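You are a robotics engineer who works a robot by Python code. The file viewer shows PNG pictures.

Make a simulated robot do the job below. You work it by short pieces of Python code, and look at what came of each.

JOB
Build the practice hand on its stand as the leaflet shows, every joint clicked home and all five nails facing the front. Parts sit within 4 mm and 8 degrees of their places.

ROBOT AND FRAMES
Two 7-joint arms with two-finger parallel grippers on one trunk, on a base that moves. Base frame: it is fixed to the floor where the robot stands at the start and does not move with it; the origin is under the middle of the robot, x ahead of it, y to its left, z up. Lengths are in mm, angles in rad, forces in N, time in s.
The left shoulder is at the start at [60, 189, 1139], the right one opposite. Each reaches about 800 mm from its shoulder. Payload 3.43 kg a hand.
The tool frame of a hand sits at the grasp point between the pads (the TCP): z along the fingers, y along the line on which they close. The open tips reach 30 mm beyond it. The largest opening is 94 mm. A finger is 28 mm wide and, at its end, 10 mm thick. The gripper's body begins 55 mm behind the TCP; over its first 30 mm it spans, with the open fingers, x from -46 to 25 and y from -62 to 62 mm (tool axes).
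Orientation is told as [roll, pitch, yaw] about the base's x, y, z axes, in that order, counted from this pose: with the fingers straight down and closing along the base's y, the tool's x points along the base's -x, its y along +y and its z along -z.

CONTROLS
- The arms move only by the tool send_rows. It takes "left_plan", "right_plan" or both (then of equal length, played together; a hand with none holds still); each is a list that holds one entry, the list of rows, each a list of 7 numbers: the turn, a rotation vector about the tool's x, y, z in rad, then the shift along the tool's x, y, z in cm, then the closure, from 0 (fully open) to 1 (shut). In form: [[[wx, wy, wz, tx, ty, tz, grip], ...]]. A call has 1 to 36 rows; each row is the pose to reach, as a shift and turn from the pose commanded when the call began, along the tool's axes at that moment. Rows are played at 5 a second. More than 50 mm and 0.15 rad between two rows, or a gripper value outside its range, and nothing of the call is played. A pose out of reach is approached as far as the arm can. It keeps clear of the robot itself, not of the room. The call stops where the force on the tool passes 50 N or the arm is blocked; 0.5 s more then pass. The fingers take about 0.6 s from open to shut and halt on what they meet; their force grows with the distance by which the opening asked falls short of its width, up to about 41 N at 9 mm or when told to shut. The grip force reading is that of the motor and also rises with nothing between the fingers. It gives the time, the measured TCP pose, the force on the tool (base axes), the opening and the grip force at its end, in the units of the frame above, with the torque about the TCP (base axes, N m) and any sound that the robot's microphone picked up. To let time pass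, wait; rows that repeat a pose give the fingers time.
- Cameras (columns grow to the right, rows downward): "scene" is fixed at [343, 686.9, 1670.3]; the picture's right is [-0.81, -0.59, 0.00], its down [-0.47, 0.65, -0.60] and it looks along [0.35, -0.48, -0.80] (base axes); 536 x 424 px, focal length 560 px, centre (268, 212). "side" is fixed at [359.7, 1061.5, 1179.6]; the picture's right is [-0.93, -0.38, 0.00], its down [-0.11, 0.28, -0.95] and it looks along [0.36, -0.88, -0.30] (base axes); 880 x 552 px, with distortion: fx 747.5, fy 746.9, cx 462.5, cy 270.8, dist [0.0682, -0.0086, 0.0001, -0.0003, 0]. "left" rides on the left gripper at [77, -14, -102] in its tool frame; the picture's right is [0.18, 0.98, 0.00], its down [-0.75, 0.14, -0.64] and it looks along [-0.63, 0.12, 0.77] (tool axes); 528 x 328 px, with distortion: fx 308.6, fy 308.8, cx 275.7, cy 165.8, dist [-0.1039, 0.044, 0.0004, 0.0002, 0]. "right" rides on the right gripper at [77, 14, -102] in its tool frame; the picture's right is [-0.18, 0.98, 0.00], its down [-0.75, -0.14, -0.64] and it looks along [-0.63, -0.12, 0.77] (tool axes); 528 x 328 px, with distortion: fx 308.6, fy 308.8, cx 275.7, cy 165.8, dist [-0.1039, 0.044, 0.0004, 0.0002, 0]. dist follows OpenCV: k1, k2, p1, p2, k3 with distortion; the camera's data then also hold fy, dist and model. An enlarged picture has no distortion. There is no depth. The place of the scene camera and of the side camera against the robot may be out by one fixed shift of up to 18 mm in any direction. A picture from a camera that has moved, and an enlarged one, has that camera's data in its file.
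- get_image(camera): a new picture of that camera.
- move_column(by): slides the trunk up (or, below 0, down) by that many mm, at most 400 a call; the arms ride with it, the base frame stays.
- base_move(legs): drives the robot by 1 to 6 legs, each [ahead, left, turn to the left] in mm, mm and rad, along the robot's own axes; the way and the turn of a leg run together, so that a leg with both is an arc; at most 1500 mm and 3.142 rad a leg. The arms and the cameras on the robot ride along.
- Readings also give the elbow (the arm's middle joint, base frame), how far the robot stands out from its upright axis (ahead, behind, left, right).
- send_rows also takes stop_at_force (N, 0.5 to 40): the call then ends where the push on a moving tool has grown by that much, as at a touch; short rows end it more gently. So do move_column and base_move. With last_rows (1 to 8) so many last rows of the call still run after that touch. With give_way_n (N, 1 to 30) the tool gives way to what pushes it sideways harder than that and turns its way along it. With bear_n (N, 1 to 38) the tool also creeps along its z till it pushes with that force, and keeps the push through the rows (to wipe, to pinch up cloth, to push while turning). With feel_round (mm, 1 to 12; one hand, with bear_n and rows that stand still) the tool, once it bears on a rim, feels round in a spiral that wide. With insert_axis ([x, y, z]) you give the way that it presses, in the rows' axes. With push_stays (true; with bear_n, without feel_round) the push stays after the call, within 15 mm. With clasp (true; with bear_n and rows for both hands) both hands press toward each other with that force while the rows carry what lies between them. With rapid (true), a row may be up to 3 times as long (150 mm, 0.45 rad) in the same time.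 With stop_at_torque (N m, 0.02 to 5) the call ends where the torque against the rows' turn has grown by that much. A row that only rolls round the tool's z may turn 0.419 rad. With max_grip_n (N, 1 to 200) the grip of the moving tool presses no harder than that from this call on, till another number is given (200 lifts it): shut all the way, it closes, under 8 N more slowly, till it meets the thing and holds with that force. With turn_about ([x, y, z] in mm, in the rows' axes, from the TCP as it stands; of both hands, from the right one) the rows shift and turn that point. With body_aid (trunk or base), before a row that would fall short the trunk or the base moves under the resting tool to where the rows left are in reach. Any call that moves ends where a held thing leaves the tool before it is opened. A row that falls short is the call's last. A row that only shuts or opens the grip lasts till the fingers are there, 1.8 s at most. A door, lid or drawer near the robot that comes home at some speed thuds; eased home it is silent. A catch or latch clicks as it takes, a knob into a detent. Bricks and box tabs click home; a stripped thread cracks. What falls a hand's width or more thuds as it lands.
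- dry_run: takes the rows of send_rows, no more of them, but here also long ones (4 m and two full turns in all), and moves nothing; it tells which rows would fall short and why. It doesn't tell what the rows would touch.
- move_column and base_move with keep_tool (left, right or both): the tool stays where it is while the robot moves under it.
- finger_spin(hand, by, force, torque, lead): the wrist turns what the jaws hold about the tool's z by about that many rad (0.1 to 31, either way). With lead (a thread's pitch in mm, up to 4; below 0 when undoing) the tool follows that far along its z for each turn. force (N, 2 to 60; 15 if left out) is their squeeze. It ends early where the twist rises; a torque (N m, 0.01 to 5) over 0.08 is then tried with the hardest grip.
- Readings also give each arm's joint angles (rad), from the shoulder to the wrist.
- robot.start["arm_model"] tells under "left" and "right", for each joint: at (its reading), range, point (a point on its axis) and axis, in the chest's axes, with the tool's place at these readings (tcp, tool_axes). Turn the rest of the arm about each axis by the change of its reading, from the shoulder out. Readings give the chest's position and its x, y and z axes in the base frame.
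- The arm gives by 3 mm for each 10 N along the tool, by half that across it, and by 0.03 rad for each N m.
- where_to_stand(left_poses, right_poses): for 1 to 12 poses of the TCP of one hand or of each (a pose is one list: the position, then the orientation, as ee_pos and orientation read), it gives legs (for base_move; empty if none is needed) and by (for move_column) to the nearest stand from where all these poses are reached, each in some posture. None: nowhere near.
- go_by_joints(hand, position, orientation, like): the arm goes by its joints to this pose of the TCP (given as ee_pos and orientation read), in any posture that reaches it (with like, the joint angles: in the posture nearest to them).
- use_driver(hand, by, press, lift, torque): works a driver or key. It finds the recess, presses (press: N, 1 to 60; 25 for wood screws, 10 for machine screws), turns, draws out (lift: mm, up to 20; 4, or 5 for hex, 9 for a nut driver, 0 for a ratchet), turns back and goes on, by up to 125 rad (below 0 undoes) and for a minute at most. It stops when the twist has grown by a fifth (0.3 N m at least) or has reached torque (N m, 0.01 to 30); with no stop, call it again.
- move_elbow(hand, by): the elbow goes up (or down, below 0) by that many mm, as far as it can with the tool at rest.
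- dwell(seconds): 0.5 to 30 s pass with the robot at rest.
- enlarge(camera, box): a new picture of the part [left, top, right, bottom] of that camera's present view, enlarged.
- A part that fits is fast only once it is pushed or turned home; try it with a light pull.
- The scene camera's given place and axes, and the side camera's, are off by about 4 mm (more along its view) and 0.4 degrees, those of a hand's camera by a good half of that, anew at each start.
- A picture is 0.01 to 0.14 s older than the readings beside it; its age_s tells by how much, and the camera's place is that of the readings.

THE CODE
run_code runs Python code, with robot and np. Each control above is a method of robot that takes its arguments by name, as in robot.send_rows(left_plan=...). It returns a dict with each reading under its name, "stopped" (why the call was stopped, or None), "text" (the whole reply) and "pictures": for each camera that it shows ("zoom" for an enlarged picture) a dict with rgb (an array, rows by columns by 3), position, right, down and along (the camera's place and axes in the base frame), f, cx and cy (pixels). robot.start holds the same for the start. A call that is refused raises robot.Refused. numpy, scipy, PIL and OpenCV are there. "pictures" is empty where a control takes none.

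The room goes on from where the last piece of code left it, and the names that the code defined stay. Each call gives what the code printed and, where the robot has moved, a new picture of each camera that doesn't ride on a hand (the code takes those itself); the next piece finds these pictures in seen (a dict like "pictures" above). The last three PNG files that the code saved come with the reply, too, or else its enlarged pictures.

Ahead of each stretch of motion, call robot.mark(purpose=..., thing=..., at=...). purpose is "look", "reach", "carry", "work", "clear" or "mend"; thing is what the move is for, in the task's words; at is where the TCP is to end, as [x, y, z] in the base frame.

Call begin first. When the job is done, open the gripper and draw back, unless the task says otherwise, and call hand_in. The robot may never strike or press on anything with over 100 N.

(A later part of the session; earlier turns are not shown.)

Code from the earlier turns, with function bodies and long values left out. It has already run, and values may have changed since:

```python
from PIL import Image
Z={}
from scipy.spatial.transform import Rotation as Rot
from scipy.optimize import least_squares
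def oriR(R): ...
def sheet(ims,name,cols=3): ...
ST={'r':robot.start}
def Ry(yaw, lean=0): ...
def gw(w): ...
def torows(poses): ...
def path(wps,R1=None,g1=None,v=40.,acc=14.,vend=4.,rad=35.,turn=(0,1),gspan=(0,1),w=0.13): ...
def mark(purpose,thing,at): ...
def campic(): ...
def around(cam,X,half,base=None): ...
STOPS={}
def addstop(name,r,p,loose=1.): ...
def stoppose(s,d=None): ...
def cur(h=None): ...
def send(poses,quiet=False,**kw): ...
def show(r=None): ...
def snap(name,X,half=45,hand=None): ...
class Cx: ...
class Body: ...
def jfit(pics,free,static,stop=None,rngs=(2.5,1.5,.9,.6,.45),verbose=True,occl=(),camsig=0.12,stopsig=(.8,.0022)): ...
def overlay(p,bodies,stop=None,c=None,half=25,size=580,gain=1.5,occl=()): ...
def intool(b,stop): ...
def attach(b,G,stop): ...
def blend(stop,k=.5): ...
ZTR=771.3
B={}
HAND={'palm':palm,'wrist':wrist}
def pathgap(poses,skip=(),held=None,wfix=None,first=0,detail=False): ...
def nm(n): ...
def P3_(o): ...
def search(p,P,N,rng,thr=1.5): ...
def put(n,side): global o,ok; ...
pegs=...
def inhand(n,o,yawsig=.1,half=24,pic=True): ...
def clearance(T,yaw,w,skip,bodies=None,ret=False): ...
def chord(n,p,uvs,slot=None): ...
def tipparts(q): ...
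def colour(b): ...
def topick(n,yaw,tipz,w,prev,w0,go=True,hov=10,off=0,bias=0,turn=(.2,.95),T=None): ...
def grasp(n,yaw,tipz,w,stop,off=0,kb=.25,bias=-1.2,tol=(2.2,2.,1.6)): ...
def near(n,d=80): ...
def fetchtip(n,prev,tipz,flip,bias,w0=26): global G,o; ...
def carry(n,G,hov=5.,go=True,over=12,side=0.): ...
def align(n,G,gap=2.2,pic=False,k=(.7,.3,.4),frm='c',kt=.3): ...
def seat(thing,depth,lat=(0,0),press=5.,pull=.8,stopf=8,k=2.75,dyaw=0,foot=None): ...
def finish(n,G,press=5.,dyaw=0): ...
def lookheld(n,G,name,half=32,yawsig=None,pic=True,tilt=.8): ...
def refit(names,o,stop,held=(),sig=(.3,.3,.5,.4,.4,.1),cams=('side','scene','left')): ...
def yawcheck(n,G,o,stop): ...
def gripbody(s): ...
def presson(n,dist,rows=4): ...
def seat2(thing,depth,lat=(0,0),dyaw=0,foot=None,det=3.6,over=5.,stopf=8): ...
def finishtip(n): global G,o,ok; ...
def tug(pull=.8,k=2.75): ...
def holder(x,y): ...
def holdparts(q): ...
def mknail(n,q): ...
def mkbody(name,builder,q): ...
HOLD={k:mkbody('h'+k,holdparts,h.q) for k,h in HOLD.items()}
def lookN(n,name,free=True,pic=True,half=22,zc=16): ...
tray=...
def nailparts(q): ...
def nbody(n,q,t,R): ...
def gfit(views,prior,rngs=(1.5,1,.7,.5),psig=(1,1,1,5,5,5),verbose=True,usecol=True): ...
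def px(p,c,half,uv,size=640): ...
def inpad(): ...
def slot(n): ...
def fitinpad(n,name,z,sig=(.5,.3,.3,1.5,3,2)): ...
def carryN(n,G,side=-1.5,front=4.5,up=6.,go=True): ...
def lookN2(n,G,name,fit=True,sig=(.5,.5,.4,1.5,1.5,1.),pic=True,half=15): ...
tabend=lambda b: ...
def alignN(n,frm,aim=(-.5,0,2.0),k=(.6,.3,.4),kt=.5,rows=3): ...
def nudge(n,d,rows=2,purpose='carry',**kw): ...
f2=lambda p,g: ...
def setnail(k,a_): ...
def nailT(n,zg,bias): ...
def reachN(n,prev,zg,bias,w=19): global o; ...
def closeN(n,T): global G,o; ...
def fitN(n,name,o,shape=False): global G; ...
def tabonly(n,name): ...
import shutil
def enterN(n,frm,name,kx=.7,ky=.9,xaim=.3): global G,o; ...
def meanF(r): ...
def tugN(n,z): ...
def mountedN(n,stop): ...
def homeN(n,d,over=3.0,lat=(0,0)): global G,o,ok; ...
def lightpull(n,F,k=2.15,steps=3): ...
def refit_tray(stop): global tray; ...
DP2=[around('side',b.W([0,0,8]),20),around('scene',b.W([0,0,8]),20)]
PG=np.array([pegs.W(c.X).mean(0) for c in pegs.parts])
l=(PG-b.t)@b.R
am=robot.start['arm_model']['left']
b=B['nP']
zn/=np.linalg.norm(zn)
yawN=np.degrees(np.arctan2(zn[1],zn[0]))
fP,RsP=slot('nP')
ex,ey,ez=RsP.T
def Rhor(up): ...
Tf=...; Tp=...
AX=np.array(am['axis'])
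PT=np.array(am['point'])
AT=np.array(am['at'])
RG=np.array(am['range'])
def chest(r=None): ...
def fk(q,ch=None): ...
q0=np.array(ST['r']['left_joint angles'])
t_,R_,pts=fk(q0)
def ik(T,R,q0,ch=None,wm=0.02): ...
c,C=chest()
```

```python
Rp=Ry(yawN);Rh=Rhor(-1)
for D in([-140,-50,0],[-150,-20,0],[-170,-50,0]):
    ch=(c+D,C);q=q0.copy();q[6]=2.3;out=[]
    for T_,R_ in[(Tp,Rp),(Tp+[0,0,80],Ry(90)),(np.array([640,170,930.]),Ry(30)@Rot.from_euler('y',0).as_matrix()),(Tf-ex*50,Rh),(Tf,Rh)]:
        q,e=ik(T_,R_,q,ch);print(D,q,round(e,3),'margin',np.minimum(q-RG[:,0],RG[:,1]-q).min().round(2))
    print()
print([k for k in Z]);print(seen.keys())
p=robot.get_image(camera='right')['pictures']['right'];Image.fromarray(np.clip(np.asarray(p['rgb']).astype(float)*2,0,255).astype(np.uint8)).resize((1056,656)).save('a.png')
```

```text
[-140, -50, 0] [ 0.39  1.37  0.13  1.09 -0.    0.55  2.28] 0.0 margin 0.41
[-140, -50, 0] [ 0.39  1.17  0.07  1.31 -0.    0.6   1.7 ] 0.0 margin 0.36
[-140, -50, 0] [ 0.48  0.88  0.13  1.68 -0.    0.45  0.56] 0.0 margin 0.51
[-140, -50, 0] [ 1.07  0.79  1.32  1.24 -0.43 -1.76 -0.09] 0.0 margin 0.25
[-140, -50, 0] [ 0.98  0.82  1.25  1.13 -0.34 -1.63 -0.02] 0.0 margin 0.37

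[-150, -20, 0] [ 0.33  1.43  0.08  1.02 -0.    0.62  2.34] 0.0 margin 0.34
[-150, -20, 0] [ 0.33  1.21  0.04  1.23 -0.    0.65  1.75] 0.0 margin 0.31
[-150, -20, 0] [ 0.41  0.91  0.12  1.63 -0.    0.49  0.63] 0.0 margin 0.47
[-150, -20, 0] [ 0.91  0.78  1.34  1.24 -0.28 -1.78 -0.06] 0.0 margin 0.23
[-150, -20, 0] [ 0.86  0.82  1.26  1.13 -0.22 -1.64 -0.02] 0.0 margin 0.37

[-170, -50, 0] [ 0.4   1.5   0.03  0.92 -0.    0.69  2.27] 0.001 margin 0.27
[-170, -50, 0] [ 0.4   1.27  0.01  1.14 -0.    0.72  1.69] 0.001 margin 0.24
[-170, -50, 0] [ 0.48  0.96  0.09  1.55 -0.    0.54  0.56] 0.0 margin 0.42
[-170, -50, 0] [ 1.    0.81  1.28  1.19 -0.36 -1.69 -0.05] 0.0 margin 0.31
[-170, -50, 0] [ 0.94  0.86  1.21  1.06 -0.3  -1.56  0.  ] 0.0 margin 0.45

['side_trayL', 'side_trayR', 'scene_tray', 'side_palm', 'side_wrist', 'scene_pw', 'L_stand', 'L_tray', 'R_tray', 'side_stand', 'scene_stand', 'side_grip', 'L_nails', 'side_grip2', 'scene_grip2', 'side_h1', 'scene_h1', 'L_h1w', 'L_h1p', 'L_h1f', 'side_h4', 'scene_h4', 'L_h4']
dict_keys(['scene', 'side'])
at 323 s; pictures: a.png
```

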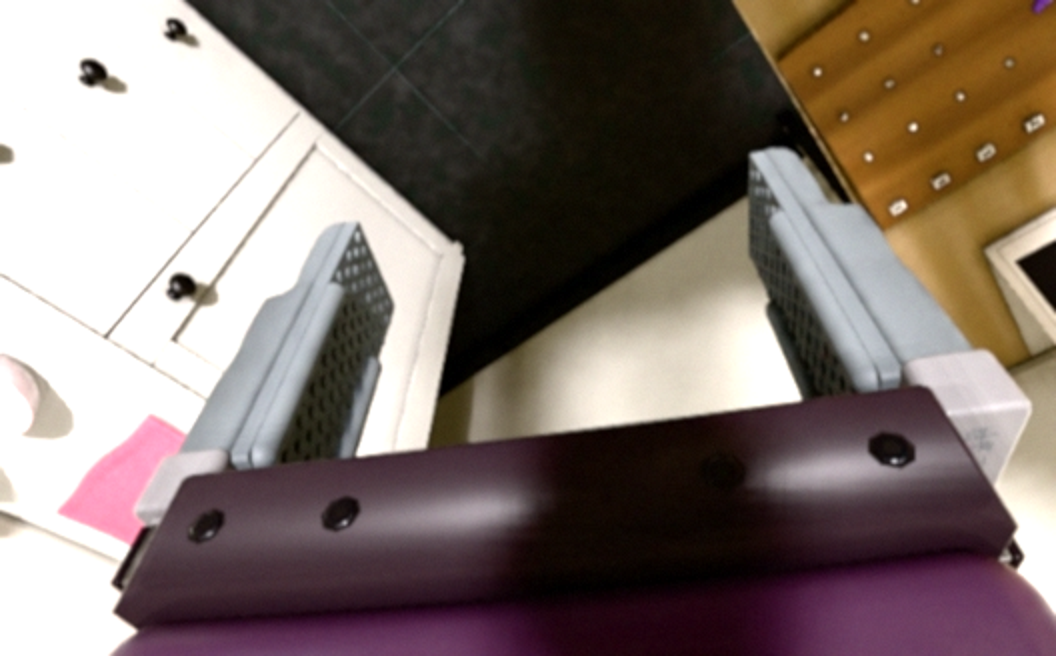

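```python
p['cam']='right';Rr=np.stack([p['right'],p['down'],p['along']],1)
for uv in[(229,122),(150,60)]:
    d=Rr@np.array([(uv[0]-p['cx'])/p['f'],(uv[1]-p['cy'])/p['f'],1]);print('sideboard foot',np.array(p['position'])-d*p['position'][2]/d[2])
mountedN('nR','j3nR');t,R=cur();ST['cmd']=(t-[0,0,.3],R);t,R=cur();g0=ST['g'];ST['g']=gw(10)
A=np.array([t[0],t[1]+2,1088.]);P=path([A,[684,190,1088],[690,125,1020]],Ry(15),gw(22),v=30,acc=10,vend=2.5,rad=[18,45],turn=(.18,1),gspan=(.3,.7),w=.143)
gap=pathgap(P,['nP']);ST['g']=g0;rr=robot.dry_run(left_plan=[torows(P)])['text'];print(len(P),gap,rr)
if gap>2 and 'every row' in rr:
    mark('clear',nm('nR'),A);send([(t,R,gw(10))]);mark('mend',nm('nP'),[690,125,1020]);send(P)
```

```text
sideboard foot [ 848.67 -777.47    0.  ]
sideboard foot [ 426.86 -814.25    0.  ]
gaps 2.5tY 3.6nR 10.1nY 22.3nY 25.2nY 25.1nY 27.2nY 31.6nY 34.1nG 36.1nG 40.2nG 45.8nG 49.1nB 51.4nB 55.1nB 60.1nB 66.8nB 71.6nB
18 2.5 every row is in reach
t 324.0 pos [679.9, 299.9, 1037.4] ori [  0.06  -0.46 -84.74] F [0.0, 0.9, 0.6] [0.06, -0.62, -1.38] T [-0.01, -0.01, 0.02] w 10.4 gf 0.2 stop None
    cmd [ 680.42  298.79 1036.79] [  0.06  -0.35 -84.72]
t 327.9 pos [690.7, 124.8, 1019.7] ori [ 0.   -0.06 14.9 ] F [0.2, -0.2, -0.9]  T [-0.01, -0.02, -0.02] w 22.3 gf 0.0 stop None
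    cmd [ 690.  125. 1020.] [ 0.  0. 15.]
at 328 s; pictures: scene, side
```

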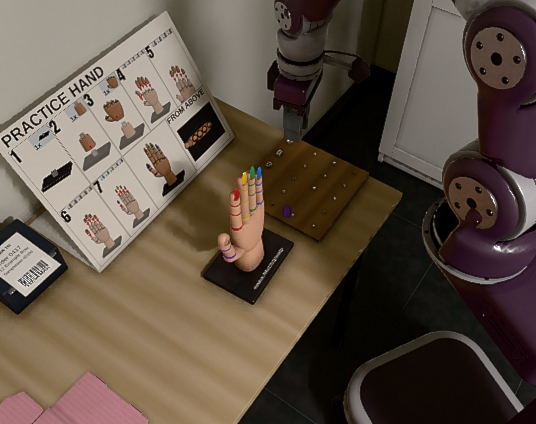

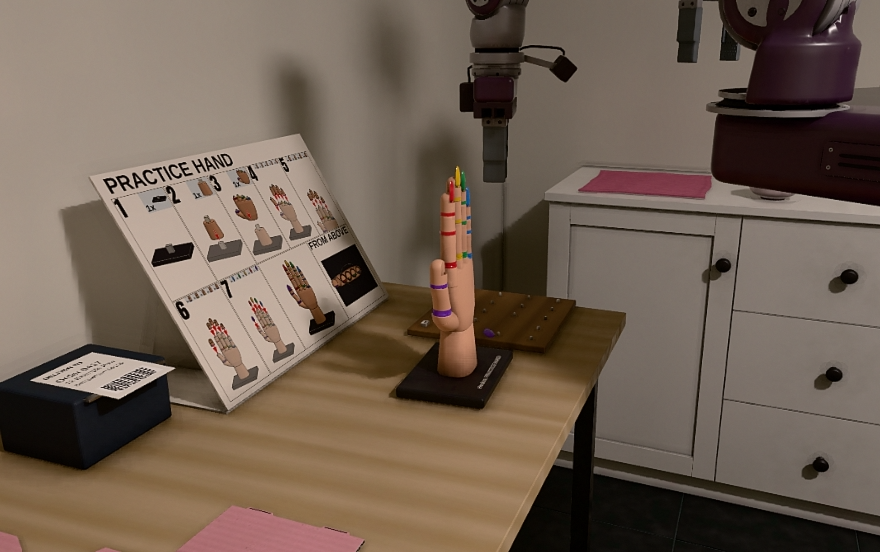

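```python
D=np.array([-145,-35,0.]);c,C=chest();q0=np.array(ST['r']['left_joint angles']);print(q0)
for z in(1020,950,900,860,820):
    q,e=ik(np.array([700,120,z]),Ry(15),q0,(c+D,C));print(z,q,round(e,3),np.minimum(q-RG[:,0],RG[:,1]-q).min().round(2))
```

```text
[ 0.2   0.24  0.63  1.74 -0.    0.54  0.58]
1020 [ 0.35  0.9  -0.    1.4  -0.    0.84  0.42] 0.001 0.12
950 [ 0.35  1.03  0.05  1.35 -0.    0.72  0.42] 0.001 0.24
900 [ 0.35  1.13  0.08  1.28 -0.    0.65  0.42] 0.0 0.31
860 [ 0.35  1.23  0.1   1.2  -0.    0.61  0.42] 0.0 0.35
820 [ 0.35  1.34  0.1   1.11 -0.    0.59  0.42] 0.0 0.37
at 328 s; pictures: none, as the robot has not moved
```

```python
leg=C.T@D;print(leg);mark('mend',nm('nP'),cur()[0])
r=robot.base_move(legs=[[float(leg[0]),float(leg[1]),0.0]],keep_tool='left');ST['r']=r;show(r);print(r['text'])
```

```text
[-109.1  -101.71   -0.17]
t 331.9 pos [690.5, 124.4, 1019.8] ori [ 0.   -0.06 14.78] F [-0.8, 0.7, -0.2]  T [0.01, 0.0, -0.02] w 22.3 gf 0.1 stop None
time: 331.9
left_ee_pos: [690.5, 124.4, 1019.8]
left_orientation: [0.0, -0.001, 0.258]
left_wrist_force: [-0.8, 0.7, -0.2]
left_torque: [0.01, 0.0, -0.02]
left_gripper_width: 22.3
left_finger_force: 0.1
left_joint angles: [0.36, 0.674, 0.4, 1.213, 0.0, 0.853, 0.412]
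left_elbow: [462.5, 161.5, 1379.1]
right_ee_pos: [309.1, -186.6, 1164.6]
right_orientation: [-0.001, 0.002, -0.514]
right_wrist_force: [-0.4, 1.2, -1.0]
right_torque: [-0.01, -0.01, 0.0]
right_gripper_width: 94.0
right_finger_force: 0.1
right_joint angles: [-0.318, -0.003, 0.169, 2.108, 0.0, 0.867, 0.318]
right_elbow: [85.4, -141.9, 1516.8]
trunk travel left (down, up): [-781.0, 209.0]
robot x, y, heading: [70.9, 66.7, -0.513]
stands out: [564.0, 252.0, 411.0, 271.0]
chest position: [68.6, 63.5, 1208.9]
chest axes: [[0.871, -0.4913, -0.0014], [0.4913, 0.871, -0.0006], [0.0015, -0.0002, 1.0]]
at 332 s; pictures: scene, side
```

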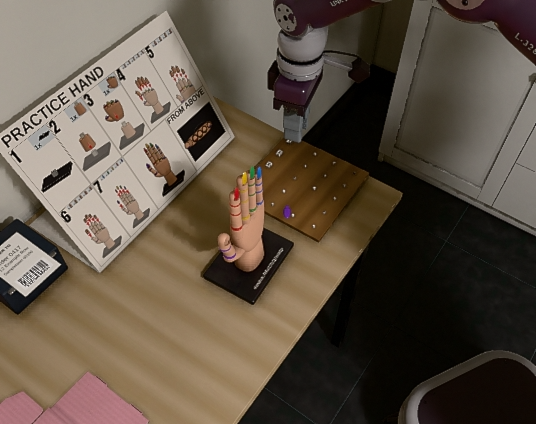

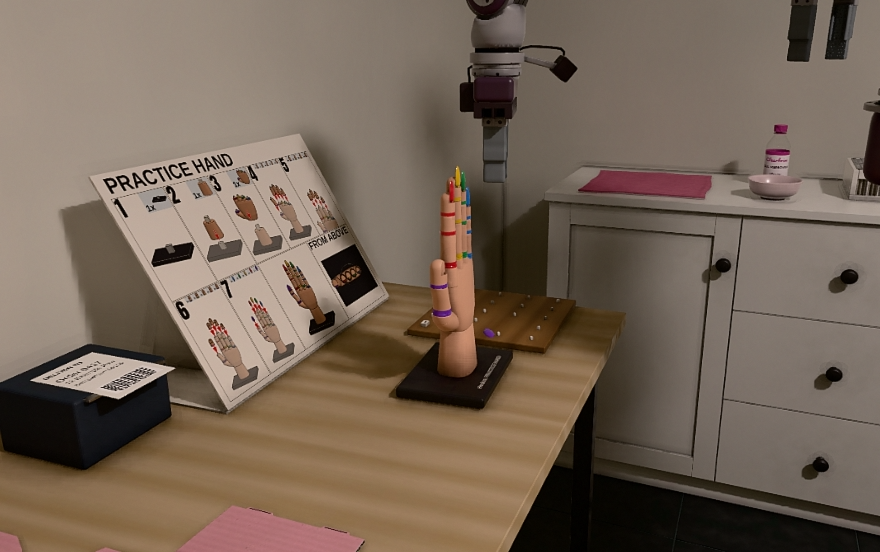

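```python
ST['cmd']=(np.array([690.4,124.6,1019.9]),Ry(14.85));b=B['nP'];yn=np.cross(zn,[0,0,-1.])
Tg=np.r_[(b.t+zn*-2.5)[:2],ZTR+30];Th=Tg+[0,0,13]
P=path([Th+[3,-6,90],Th],Rp,gw(22),v=30,acc=9,vend=2.,rad=40,turn=(0,.9),w=.143);gap=pathgap(P,['nP']);rr=robot.dry_run(left_plan=[torows(P)])['text'];print(len(P),gap,rr)
def lookL(name,free=True,half=24,sig=(.5,.5,.1,.3,.3,1.5)):
    b=B['nP'];c=b.W([0,0,8]);o=snap(name,c,40,hand=(c,60));o['zoom']=around('left',c,22,o['full']);o['zoom']['stop']=name
    oc=list(HAND.values())
    jfit([o['left']],[],[pegs,b],name,occl=oc,rngs=(3,2,1.2,.7),verbose=False)
    jfit([o[k] for k in('side','scene','left','zoom')],[(b,list(sig))] if free else [],[pegs]+([] if free else [b]),name,occl=oc,rngs=(1.5,1.,.6,.45))
    t,R=stoppose(STOPS[name]);print('nail origin in tool',R.T@(b.t-t),'finger ends above tray',t[2]-30-ZTR,'nail axis in tool',R.T@b.R[:,2]);blend(name,0)
    sheet([overlay(o[k],[b,pegs],name,c,half,size=640,occl=oc,gain=2.2) for k in('side','scene','zoom')],'a.png');return o
if gap>8 and 'every row' in rr:
    mark('mend',nm('nP'),Tg);send(P);o=lookL('k2nP')
```

```text
gaps 72.9nB 66.2nB 55.6nB 50.4nB 47.7nB 47.6nB 51.6nB 51.0tB 50.6tB 52.2tB 55.2tB 56.9mB 54.6pB 49.5palm 42.4nB 34.9tB 32.4tB 32.1tB
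18 32.1 every row is in reach
t 336.5 pos [701.0, 121.9, 816.4] ori [  0.23  -0.06 123.53] F [-0.2, -0.3, -0.4]  T [-0.02, 0.03, 0.0] w 22.3 gf 0.0 stop None
    cmd [701.47 122.68 814.3 ] [  0.     0.   123.56]
nP at [699.93 124.96 772.22] tilt(rx,ry) [-47.41 -32.11] yaw -8.94 sd [0.05 0.06 0.05] [0.21 0.25 0.2 ]
tool [700.76 121.35 816.15] [  0.28  -0.11 123.42] d [-0.02 -0.89  0.12] sd [0.11 0.13 0.15]
  left:nP(286,0.11) left:pegs(292,0.07) scene:nP(168,0.07) scene:pegs(225,0.14) side:nP(118,0.09) side:pegs(483,0.06) camoff [ 0.04  0.02 -0.01 -0.    0.02  0.01 -0.03 -0.  ]
nail origin in tool [-3.39 -1.5  43.93] finger ends above tray 14.845160299099575 nail axis in tool [-1.    0.01  0.04]
err [-0.71 -1.33  1.85] [-0.06  0.3  -0.14]
at 337 s; pictures: scene, side, a.png
```

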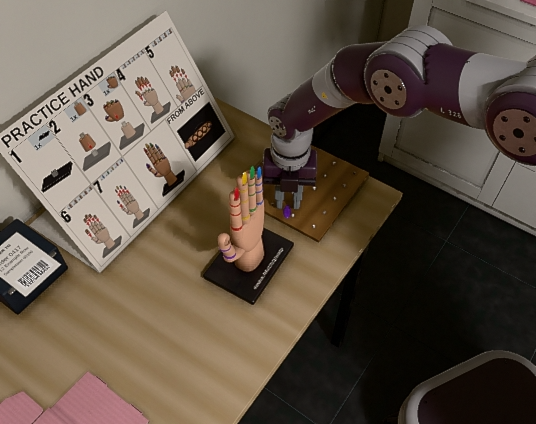

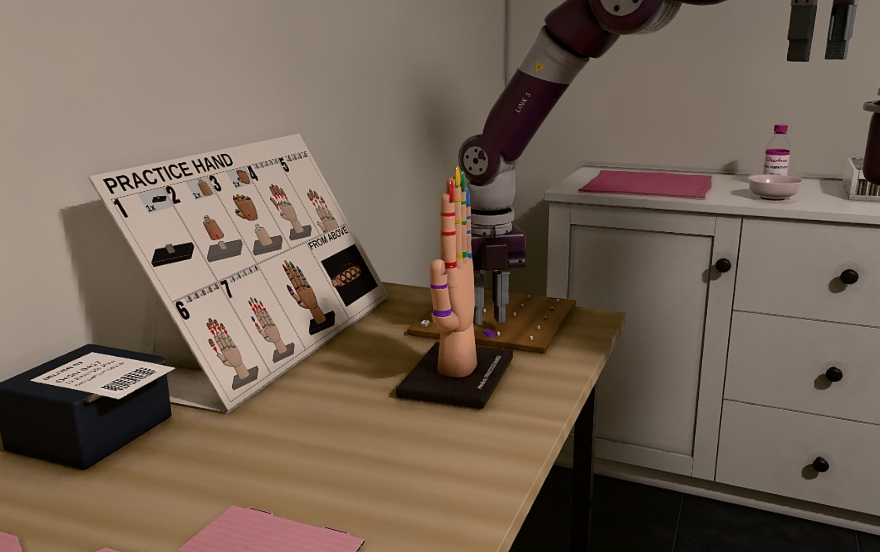

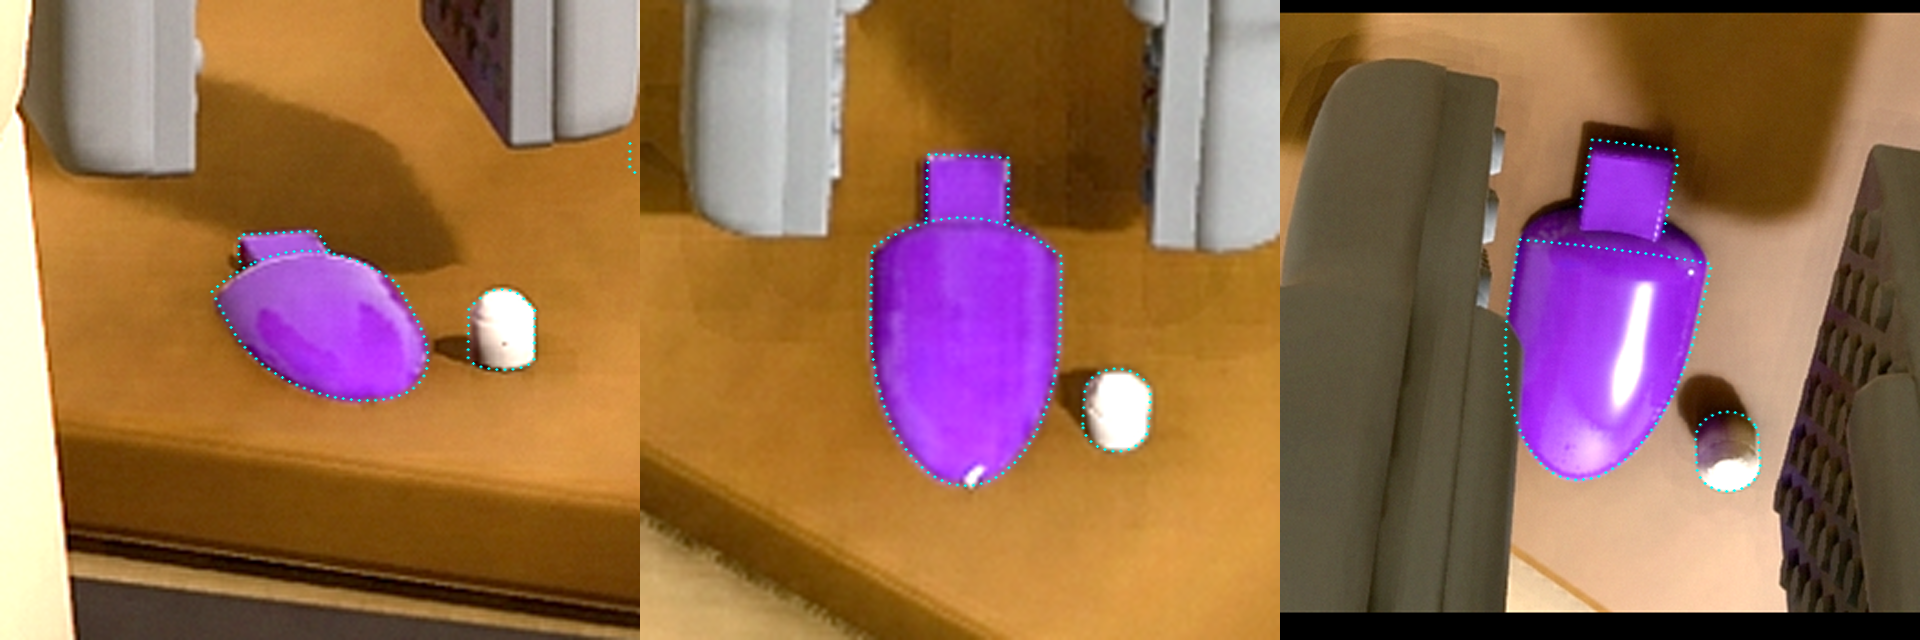

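```python
b=B['nP'];b.q.update(cut=.3,th=.7,sag=2.2,xf=2.6,w0=.93,tl=6.4)
b2,=gfit([(b,[o['side'],o['scene'],o['zoom']],[pegs])],dict(L=1,W=.5,w0=.05,z2=3,pw=.3,xf=.7,sag=.7,bend=.7,th=.3,tt=.15,tw=.2,tl=.7,cut=.7),rngs=(1.3,1,.7,.5,.35),psig=(1,1,.7,3,3,2))
X=b2.W(b2.parts[0].X);l=b2.parts[0].X
for z in(0,2.5,6,10,14,18,22):
    m=np.abs(l[:,2]-z)<1.1;e=m&(np.abs(l[:,1])>np.abs(l[m,1]).max()-.05);print(z,'half width',np.abs(l[m,1]).max().round(2),'edge height',(X[e,2].min()-ZTR).round(2),(X[e,2].max()-ZTR).round(2),'top',(X[m,2].max()-ZTR).round(2))
print('tab',b2.W(b2.parts[1].X)[:,2]-ZTR,b2.t,b2.R)
sheet([overlay(o[k],[b2],'k2nP',b2.W([0,0,8]),18,size=640,gain=2.2) for k in('side','scene','zoom')],'a.png')
```

```text
{'L': 21.34, 'W': 7.01, 'w0': 0.87, 'z2': 5.25, 'pw': 2.18, 'xf': 0.55, 'sag': 2.98, 'bend': 4.96, 'th': 0.0, 'tt': 0.11, 'tw': 2.98, 'tl': 7.96, 'cut': -2.79} med 0.057 469
0 half width 6.57 edge height 0.53 0.55 top 3.32
2.5 half width 6.98 edge height 0.35 0.37 top 3.4
6 half width 7.01 edge height 0.43 0.47 top 3.43
10 half width 6.79 edge height 0.33 0.35 top 3.12
14 half width 6.2 edge height 0.25 0.27 top 2.59
18 half width 4.5 edge height 0.24 0.25 top 1.46
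22 half width 1.16 edge height 0.31 0.31 top 0.39
tab [2.04 3.08 2.05 3.08 1.82 2.86 1.83 2.86] [699.37 125.92 773.99] [[-0.05 -0.83 -0.56]
 [ 0.08 -0.56  0.82]
 [-1.    0.    0.09]]
at 337 s; pictures: a.png
```

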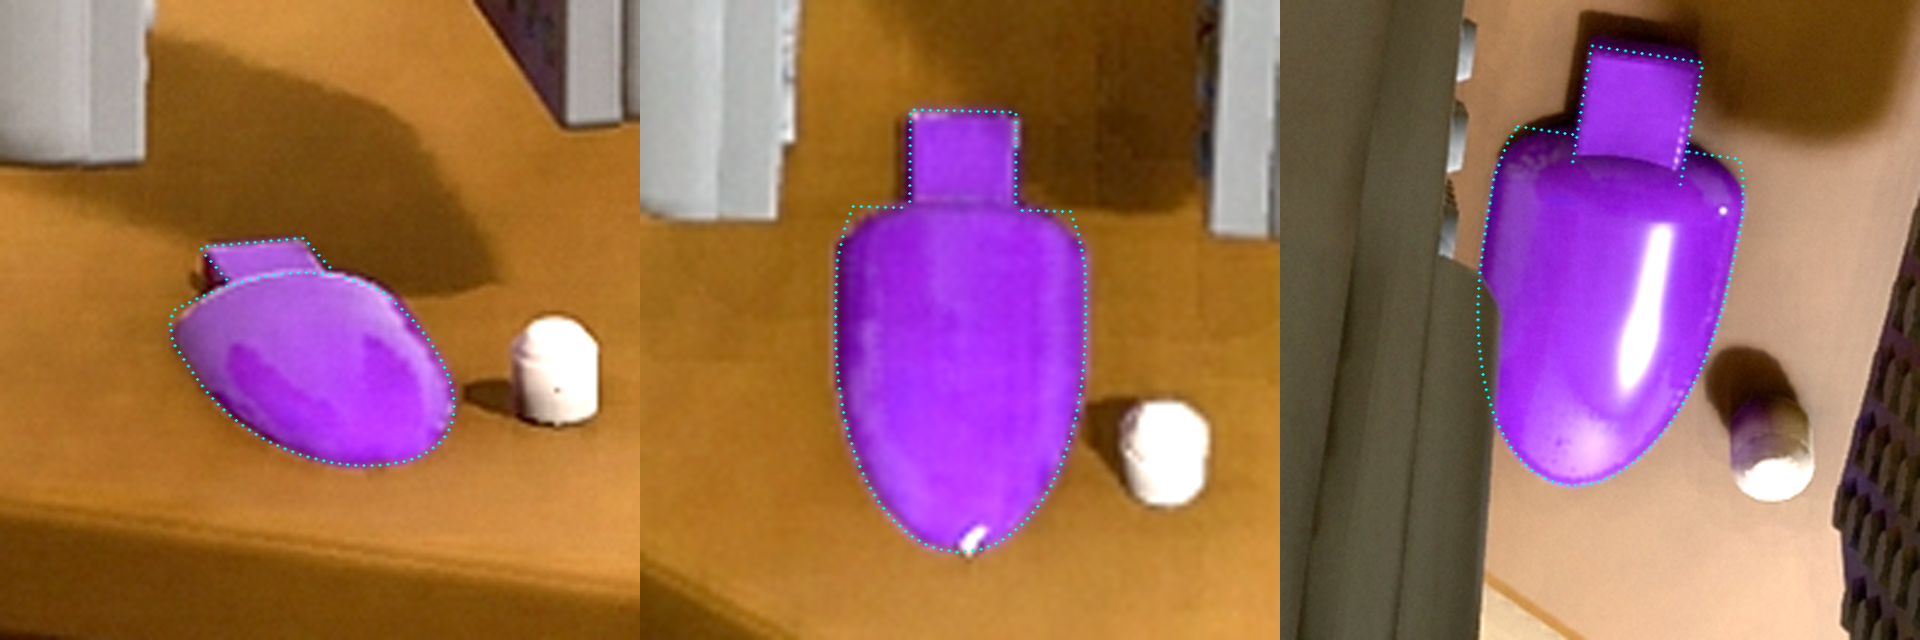

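```python
b=B['nP'];zn=b.R[:,2]*[1,1,0];zn/=np.linalg.norm(zn);yawN=np.degrees(np.arctan2(zn[1],zn[0]));print(yawN);Rp=Ry(yawN)
blend('k2nP',.35);t,R=cur();Tg=np.r_[(b.t+zn*-2.7)[:2],ZTR+30];mark('mend',nm('nP'),Tg)
hs=[11,6.5,3.2,2.0,1.3,.6,0,-.6,-1.2,-1.8,-2.4,-3.0]
P=[(np.r_[(t+(Tg-t)*min(1,(i+1)/2))[:2],Tg[2]+h],Rp,gw(22)) for i,h in enumerate(hs)]
r=send(P,stop_at_force=2.5);o=lookL('d2nP')
```

```text
124.10522539983475
err [-0.71 -1.33  1.85] [-0.06  0.3  -0.14]
t 339.4 pos [700.6, 123.2, 802.0] ori [ -0.17  -0.11 123.99] F [1.3, -0.3, 1.3]  T [-0.03, 0.02, 0.01] w 22.3 gf 0.0 stop stopped in row 12 (left hand): the force on the tool changed by as much as was asked; the commanded pose now lies on the row's line, as far along as the tool got
    ["stopped in row 12 (left hand): the force on the tool changed by as much as was asked; the commanded pose now lies on the row's line, as far along as the tool got"]
    cmd [700.6 123.2 802. ] [  0.1   -0.04 123.51]
nP at [699.93 124.98 772.17] tilt(rx,ry) [-47.37 -32.17] yaw -9.64 sd [0.05 0.06 0.05] [0.2  0.25 0.2 ]
tool [701.84 122.39 801.93] [ -0.14  -0.16 123.91] d [ 0.46 -0.8   0.53] sd [0.1  0.12 0.14]
  left:nP(300,0.09) left:pegs(248,0.07) scene:nP(168,0.07) scene:pegs(168,0.13) side:nP(120,0.08) side:pegs(481,0.06) camoff [ 0.03  0.11 -0.01  0.05  0.03  0.02 -0.03 -0.01]
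nail origin in tool [-3.13  0.21 29.77] finger ends above tray 0.6284789674508602 nail axis in tool [-1.    0.    0.04]
err [ 1.24 -0.81 -0.07] [ 0.23 -0.13  0.41]
at 339 s; pictures: scene, side, a.png
```

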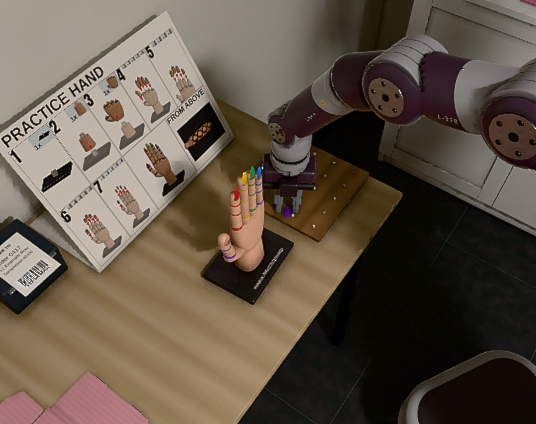

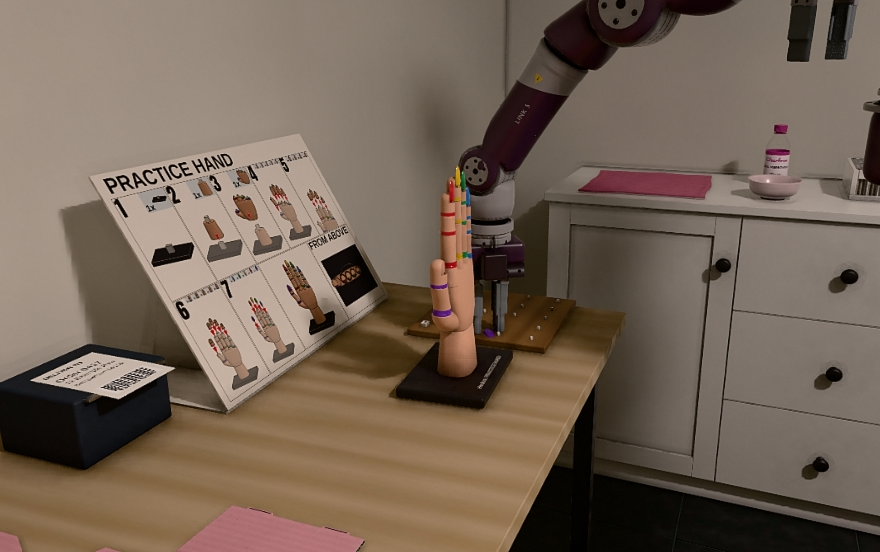

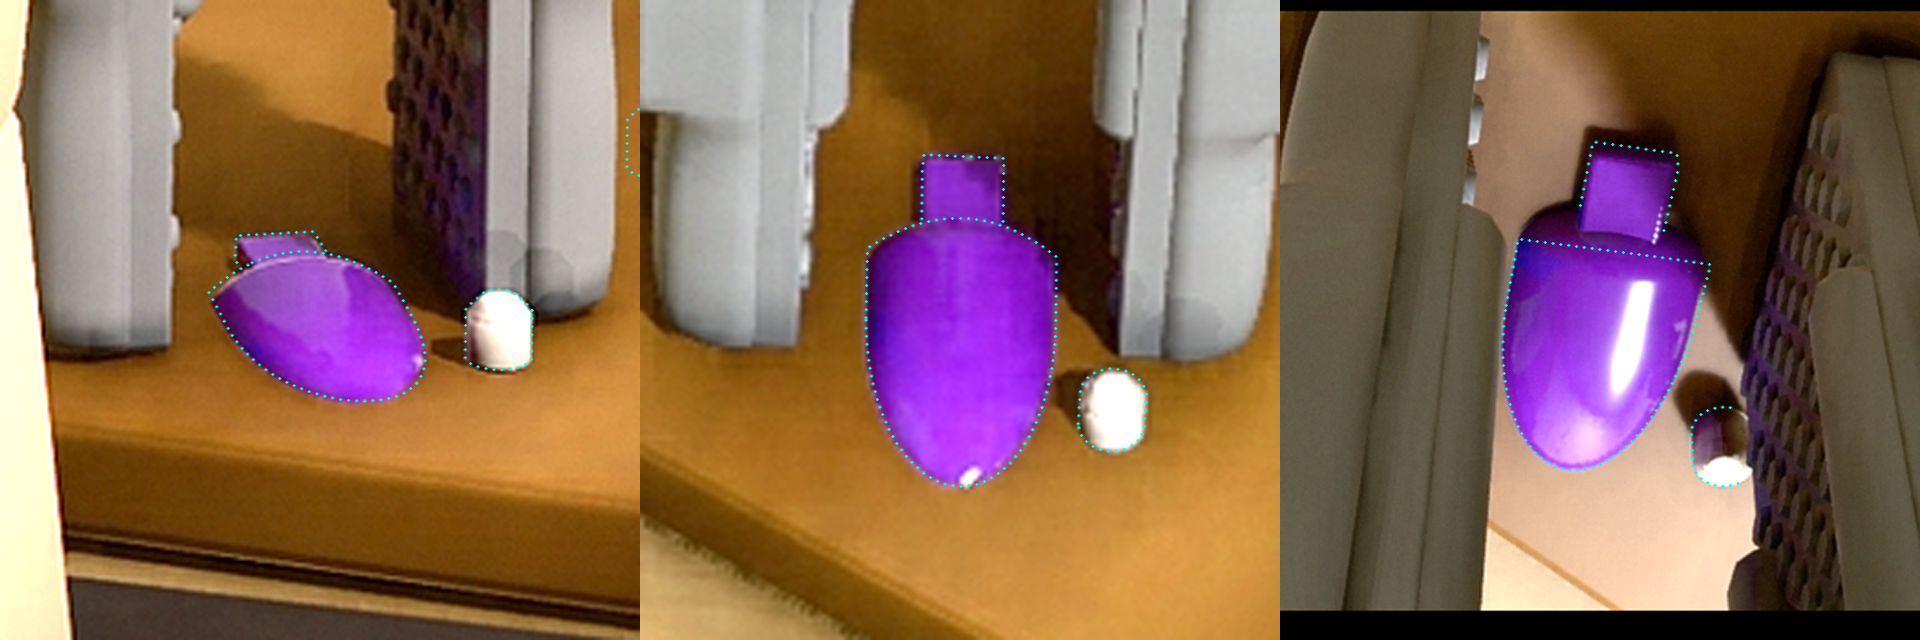

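```python
ST['cmd']=(stoppose(STOPS['d2nP'])[0].copy(),Rp);t,R=cur();mark('mend',nm('nP'),t)
r=send([(t,R,gw(18)),(t,R,1.0),(t,R,1.0),(t,R,1.0)],max_grip_n=5);o=lookL('g2nP',sig=(1,1,.5,3,3,3))
```

```text
t 340.9 pos [700.7, 123.5, 801.9] ori [  0.    -0.06 123.99] F [-0.3, 1.2, 0.4] [-0.18, -0.11, 0.64] T [0.01, -0.03, -0.01] w 13.3 gf 4.4 stop None
    cmd [701.84 122.39 801.93] [  0.     0.   124.11]
nP at [699.33 124.88 772.61] tilt(rx,ry) [-48.58 -30.31] yaw -76.04 sd [0.09 0.09 0.08] [0.58 0.92 0.31]
tool [701.06 121.96 801.75] [  0.1   -0.1  124.06] d [-0.28 -1.32  0.43] sd [0.14 0.13 0.19]
  left:nP(161,0.11) left:pegs(208,0.19) scene:nP(118,0.17) scene:pegs(100,0.34) side:nP(86,0.11) side:pegs(364,0.22) camoff [-0.45  0.23 -0.24 -0.11 -0.04  0.03  0.01 -0.02]
nail origin in tool [-3.33 -0.25 29.15] finger ends above tray 0.45008505422060807 nail axis in tool [-1.   -0.04  0.03]
err [-0.78 -0.43 -0.18] [ 0.03  0.14 -0.05]
at 341 s; pictures: scene, side, a.png
```

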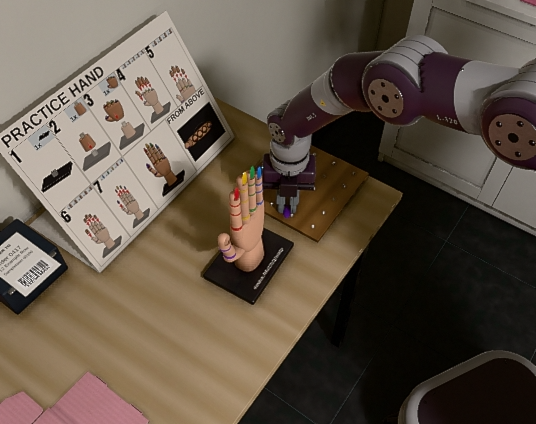

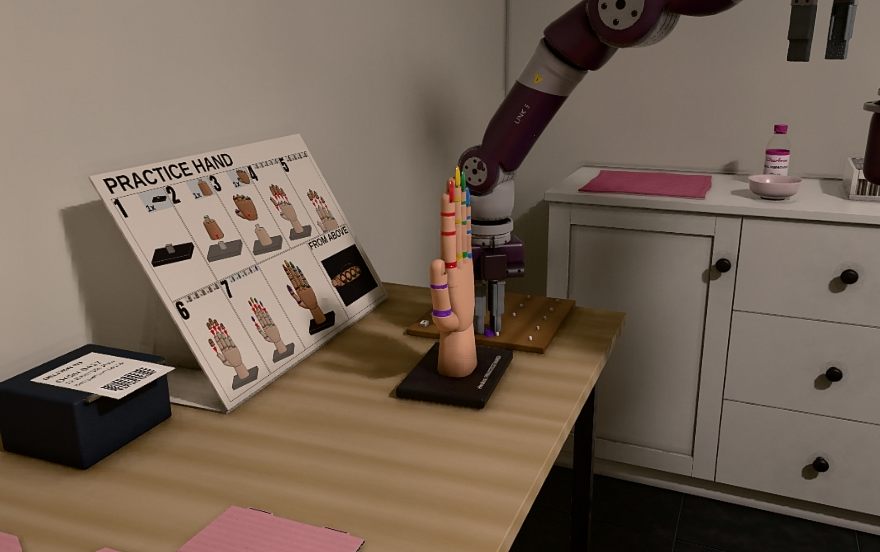

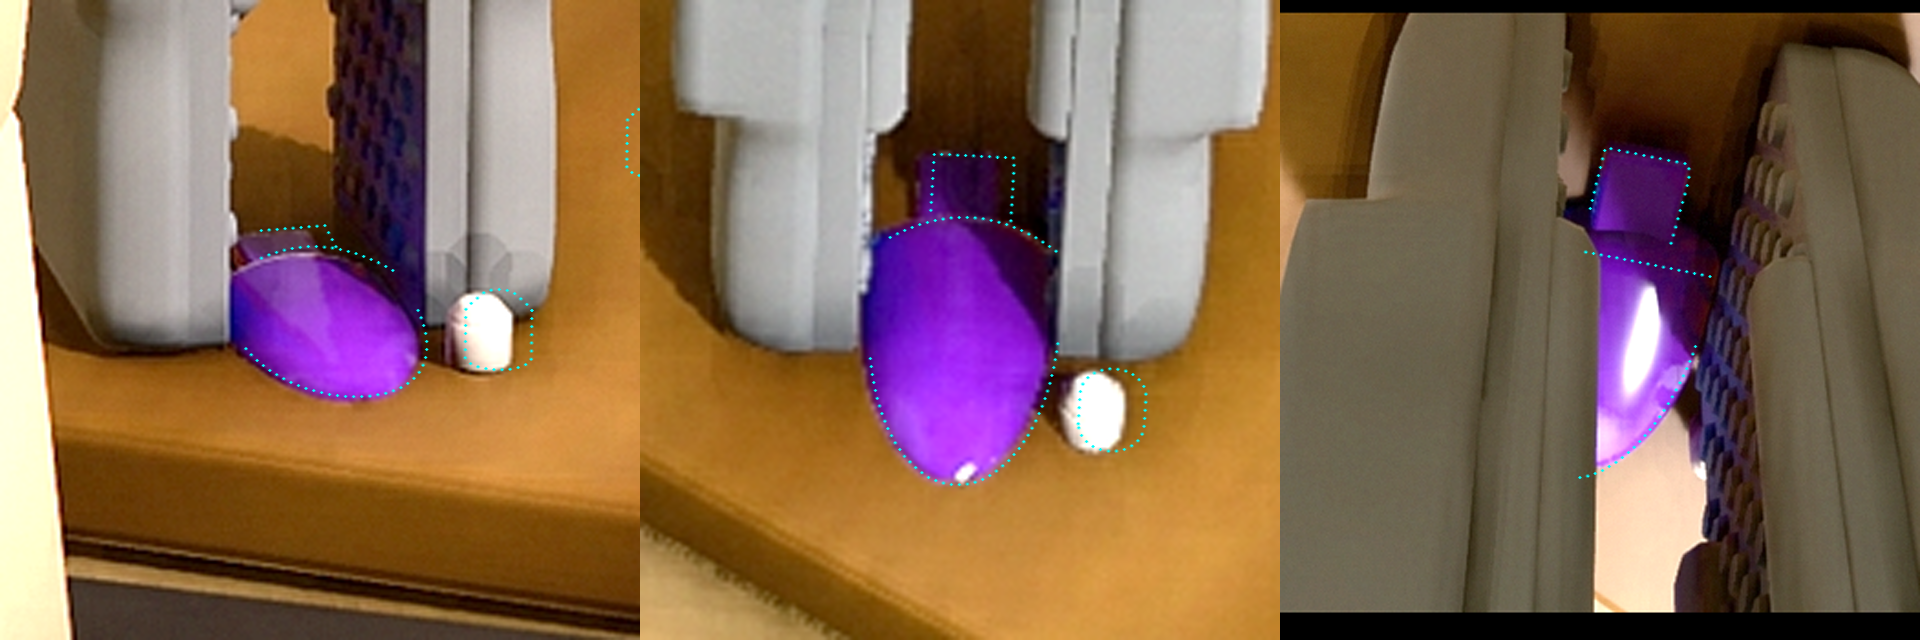

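```python
def refit_tray(stop,rngs=(2.5,1.5,1,.6,.45)):
    c0=np.array([720,50,ZTR]);tray=Body('tray',[Cx(np.array(pegs.W(c.X))-c0,c.use) for c in pegs.parts]+[Cx(h.W(h.parts[0].X)-c0,True) for h in HOLD.values()],c0,np.eye(3))
    pp=[around('scene',X,60) for X in([780,30,775],[680,0,775],[680,110,775])]+[around('side',X,60) for X in([780,120,775],[660,40,775])]
    jfit(pp,[(tray,[2,2,.02,.01,.01,1.5])],[],None,occl=list({**B,**HAND}.values())+[gripbody(STOPS[stop])],rngs=rngs,camsig=.04)
    for x in [pegs]+list(HOLD.values()): x.t=tray.t+tray.R@(x.t-c0);x.R=tray.R@x.R
refit_tray('g2nP');b=B['nP'];Rb=np.c_[[0,0,-1.],np.cross(zn,[0,0,-1.]),zn];b.R=Rb@Rot.from_euler('y',1.7,degrees=True).as_matrix();b.t=np.array([700.0,125.,772.2])
o=lookL('g2nP',sig=(1,1,.3,1,1,1.5));shutil.copy('a.png','b.png');G=intool(B['nP'],'g2nP');print(G)
t,R=cur();E=t-zn*20+[0,0,3];mark('mend',nm('nP'),E)
r=send([(t-zn*d+[0,0,h],R,1.0) for d,h in((0,1.2),(1,2.6),(5,3.2),(11,3.2),(16.5,3.1),(19.3,3),(20,3))])
p=campic();addstop('m2nP',ST['r'],p);attach(B['nP'],G,'m2nP');o=lookL('m2nP',sig=(1,1,1,3,3,3))
```

```text
tray at [720.71  50.75 771.3 ] tilt(rx,ry) [ 0. -0.] yaw -0.36 sd [0.03 0.06 0.02] [0.01 0.01 0.02]
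  scene:tray(537,0.11) side:tray(606,0.06) camoff [ 0.    0.   -0.   -0.01  0.    0.   -0.   -0.01 -0.    0.02]
nP at [700.35 125.1  772.34] tilt(rx,ry) [-47.48 -32.  ] yaw -51.03 sd [0.06 0.07 0.07] [0.4  0.57 0.22]
tool [701.87 122.79 801.74] [  0.09  -0.15 123.97] d [ 0.53 -0.49  0.42] sd [0.11 0.12 0.16]
  left:nP(148,0.07) left:pegs(225,0.09) scene:nP(127,0.04) scene:pegs(167,0.21) side:nP(88,0.08) side:pegs(421,0.06) camoff [ 0.01  0.08  0.03 -0.03  0.    0.   -0.    0.  ]
nail origin in tool [-2.69 -0.08 29.41] finger ends above tray 0.4367507326332998 nail axis in tool [-1.    0.    0.04]
err [ 0.03  0.4  -0.19] [ 0.07  0.16 -0.13]
(array([-2.69, -0.08, 29.41]), array([[ 0.04,  0.  , -1.  ],
       [-0.  ,  1.  ,  0.  ],
       [ 1.  ,  0.  ,  0.04]]))
t 342.4 pos [713.6, 106.5, 803.4] ori [  0.    -0.17 123.99] F [0.5, -0.1, 0.1]  T [0.01, -0.01, -0.01] w 13.3 gf 4.4 stop None
    cmd [713.05 105.83 804.93] [  0.     0.   124.11]
nP at [711.55 108.97 775.3 ] tilt(rx,ry) [-47.53 -31.93] yaw -47.65 sd [0.06 0.07 0.07] [0.5  0.74 0.23]
tool [713.12 106.57 804.73] [  0.09  -0.25 123.93] d [-0.15  0.45  1.08] sd [0.11 0.13 0.15]
  left:nP(149,0.05) left:pegs(273,0.07) scene:nP(125,0.06) scene:pegs(257,0.14) side:nP(88,0.08) side:pegs(455,0.05) camoff [-0.   -0.03 -0.02  0.01 -0.01  0.    0.01 -0.02]
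nail origin in tool [-2.75 -0.09 29.44] finger ends above tray 3.4260086246058563 nail axis in tool [-1.   -0.    0.04]
err [ 0.06  0.73 -0.2 ] [ 0.16  0.21 -0.18]
at 342 s; pictures: scene, side, b.png, a.png
```

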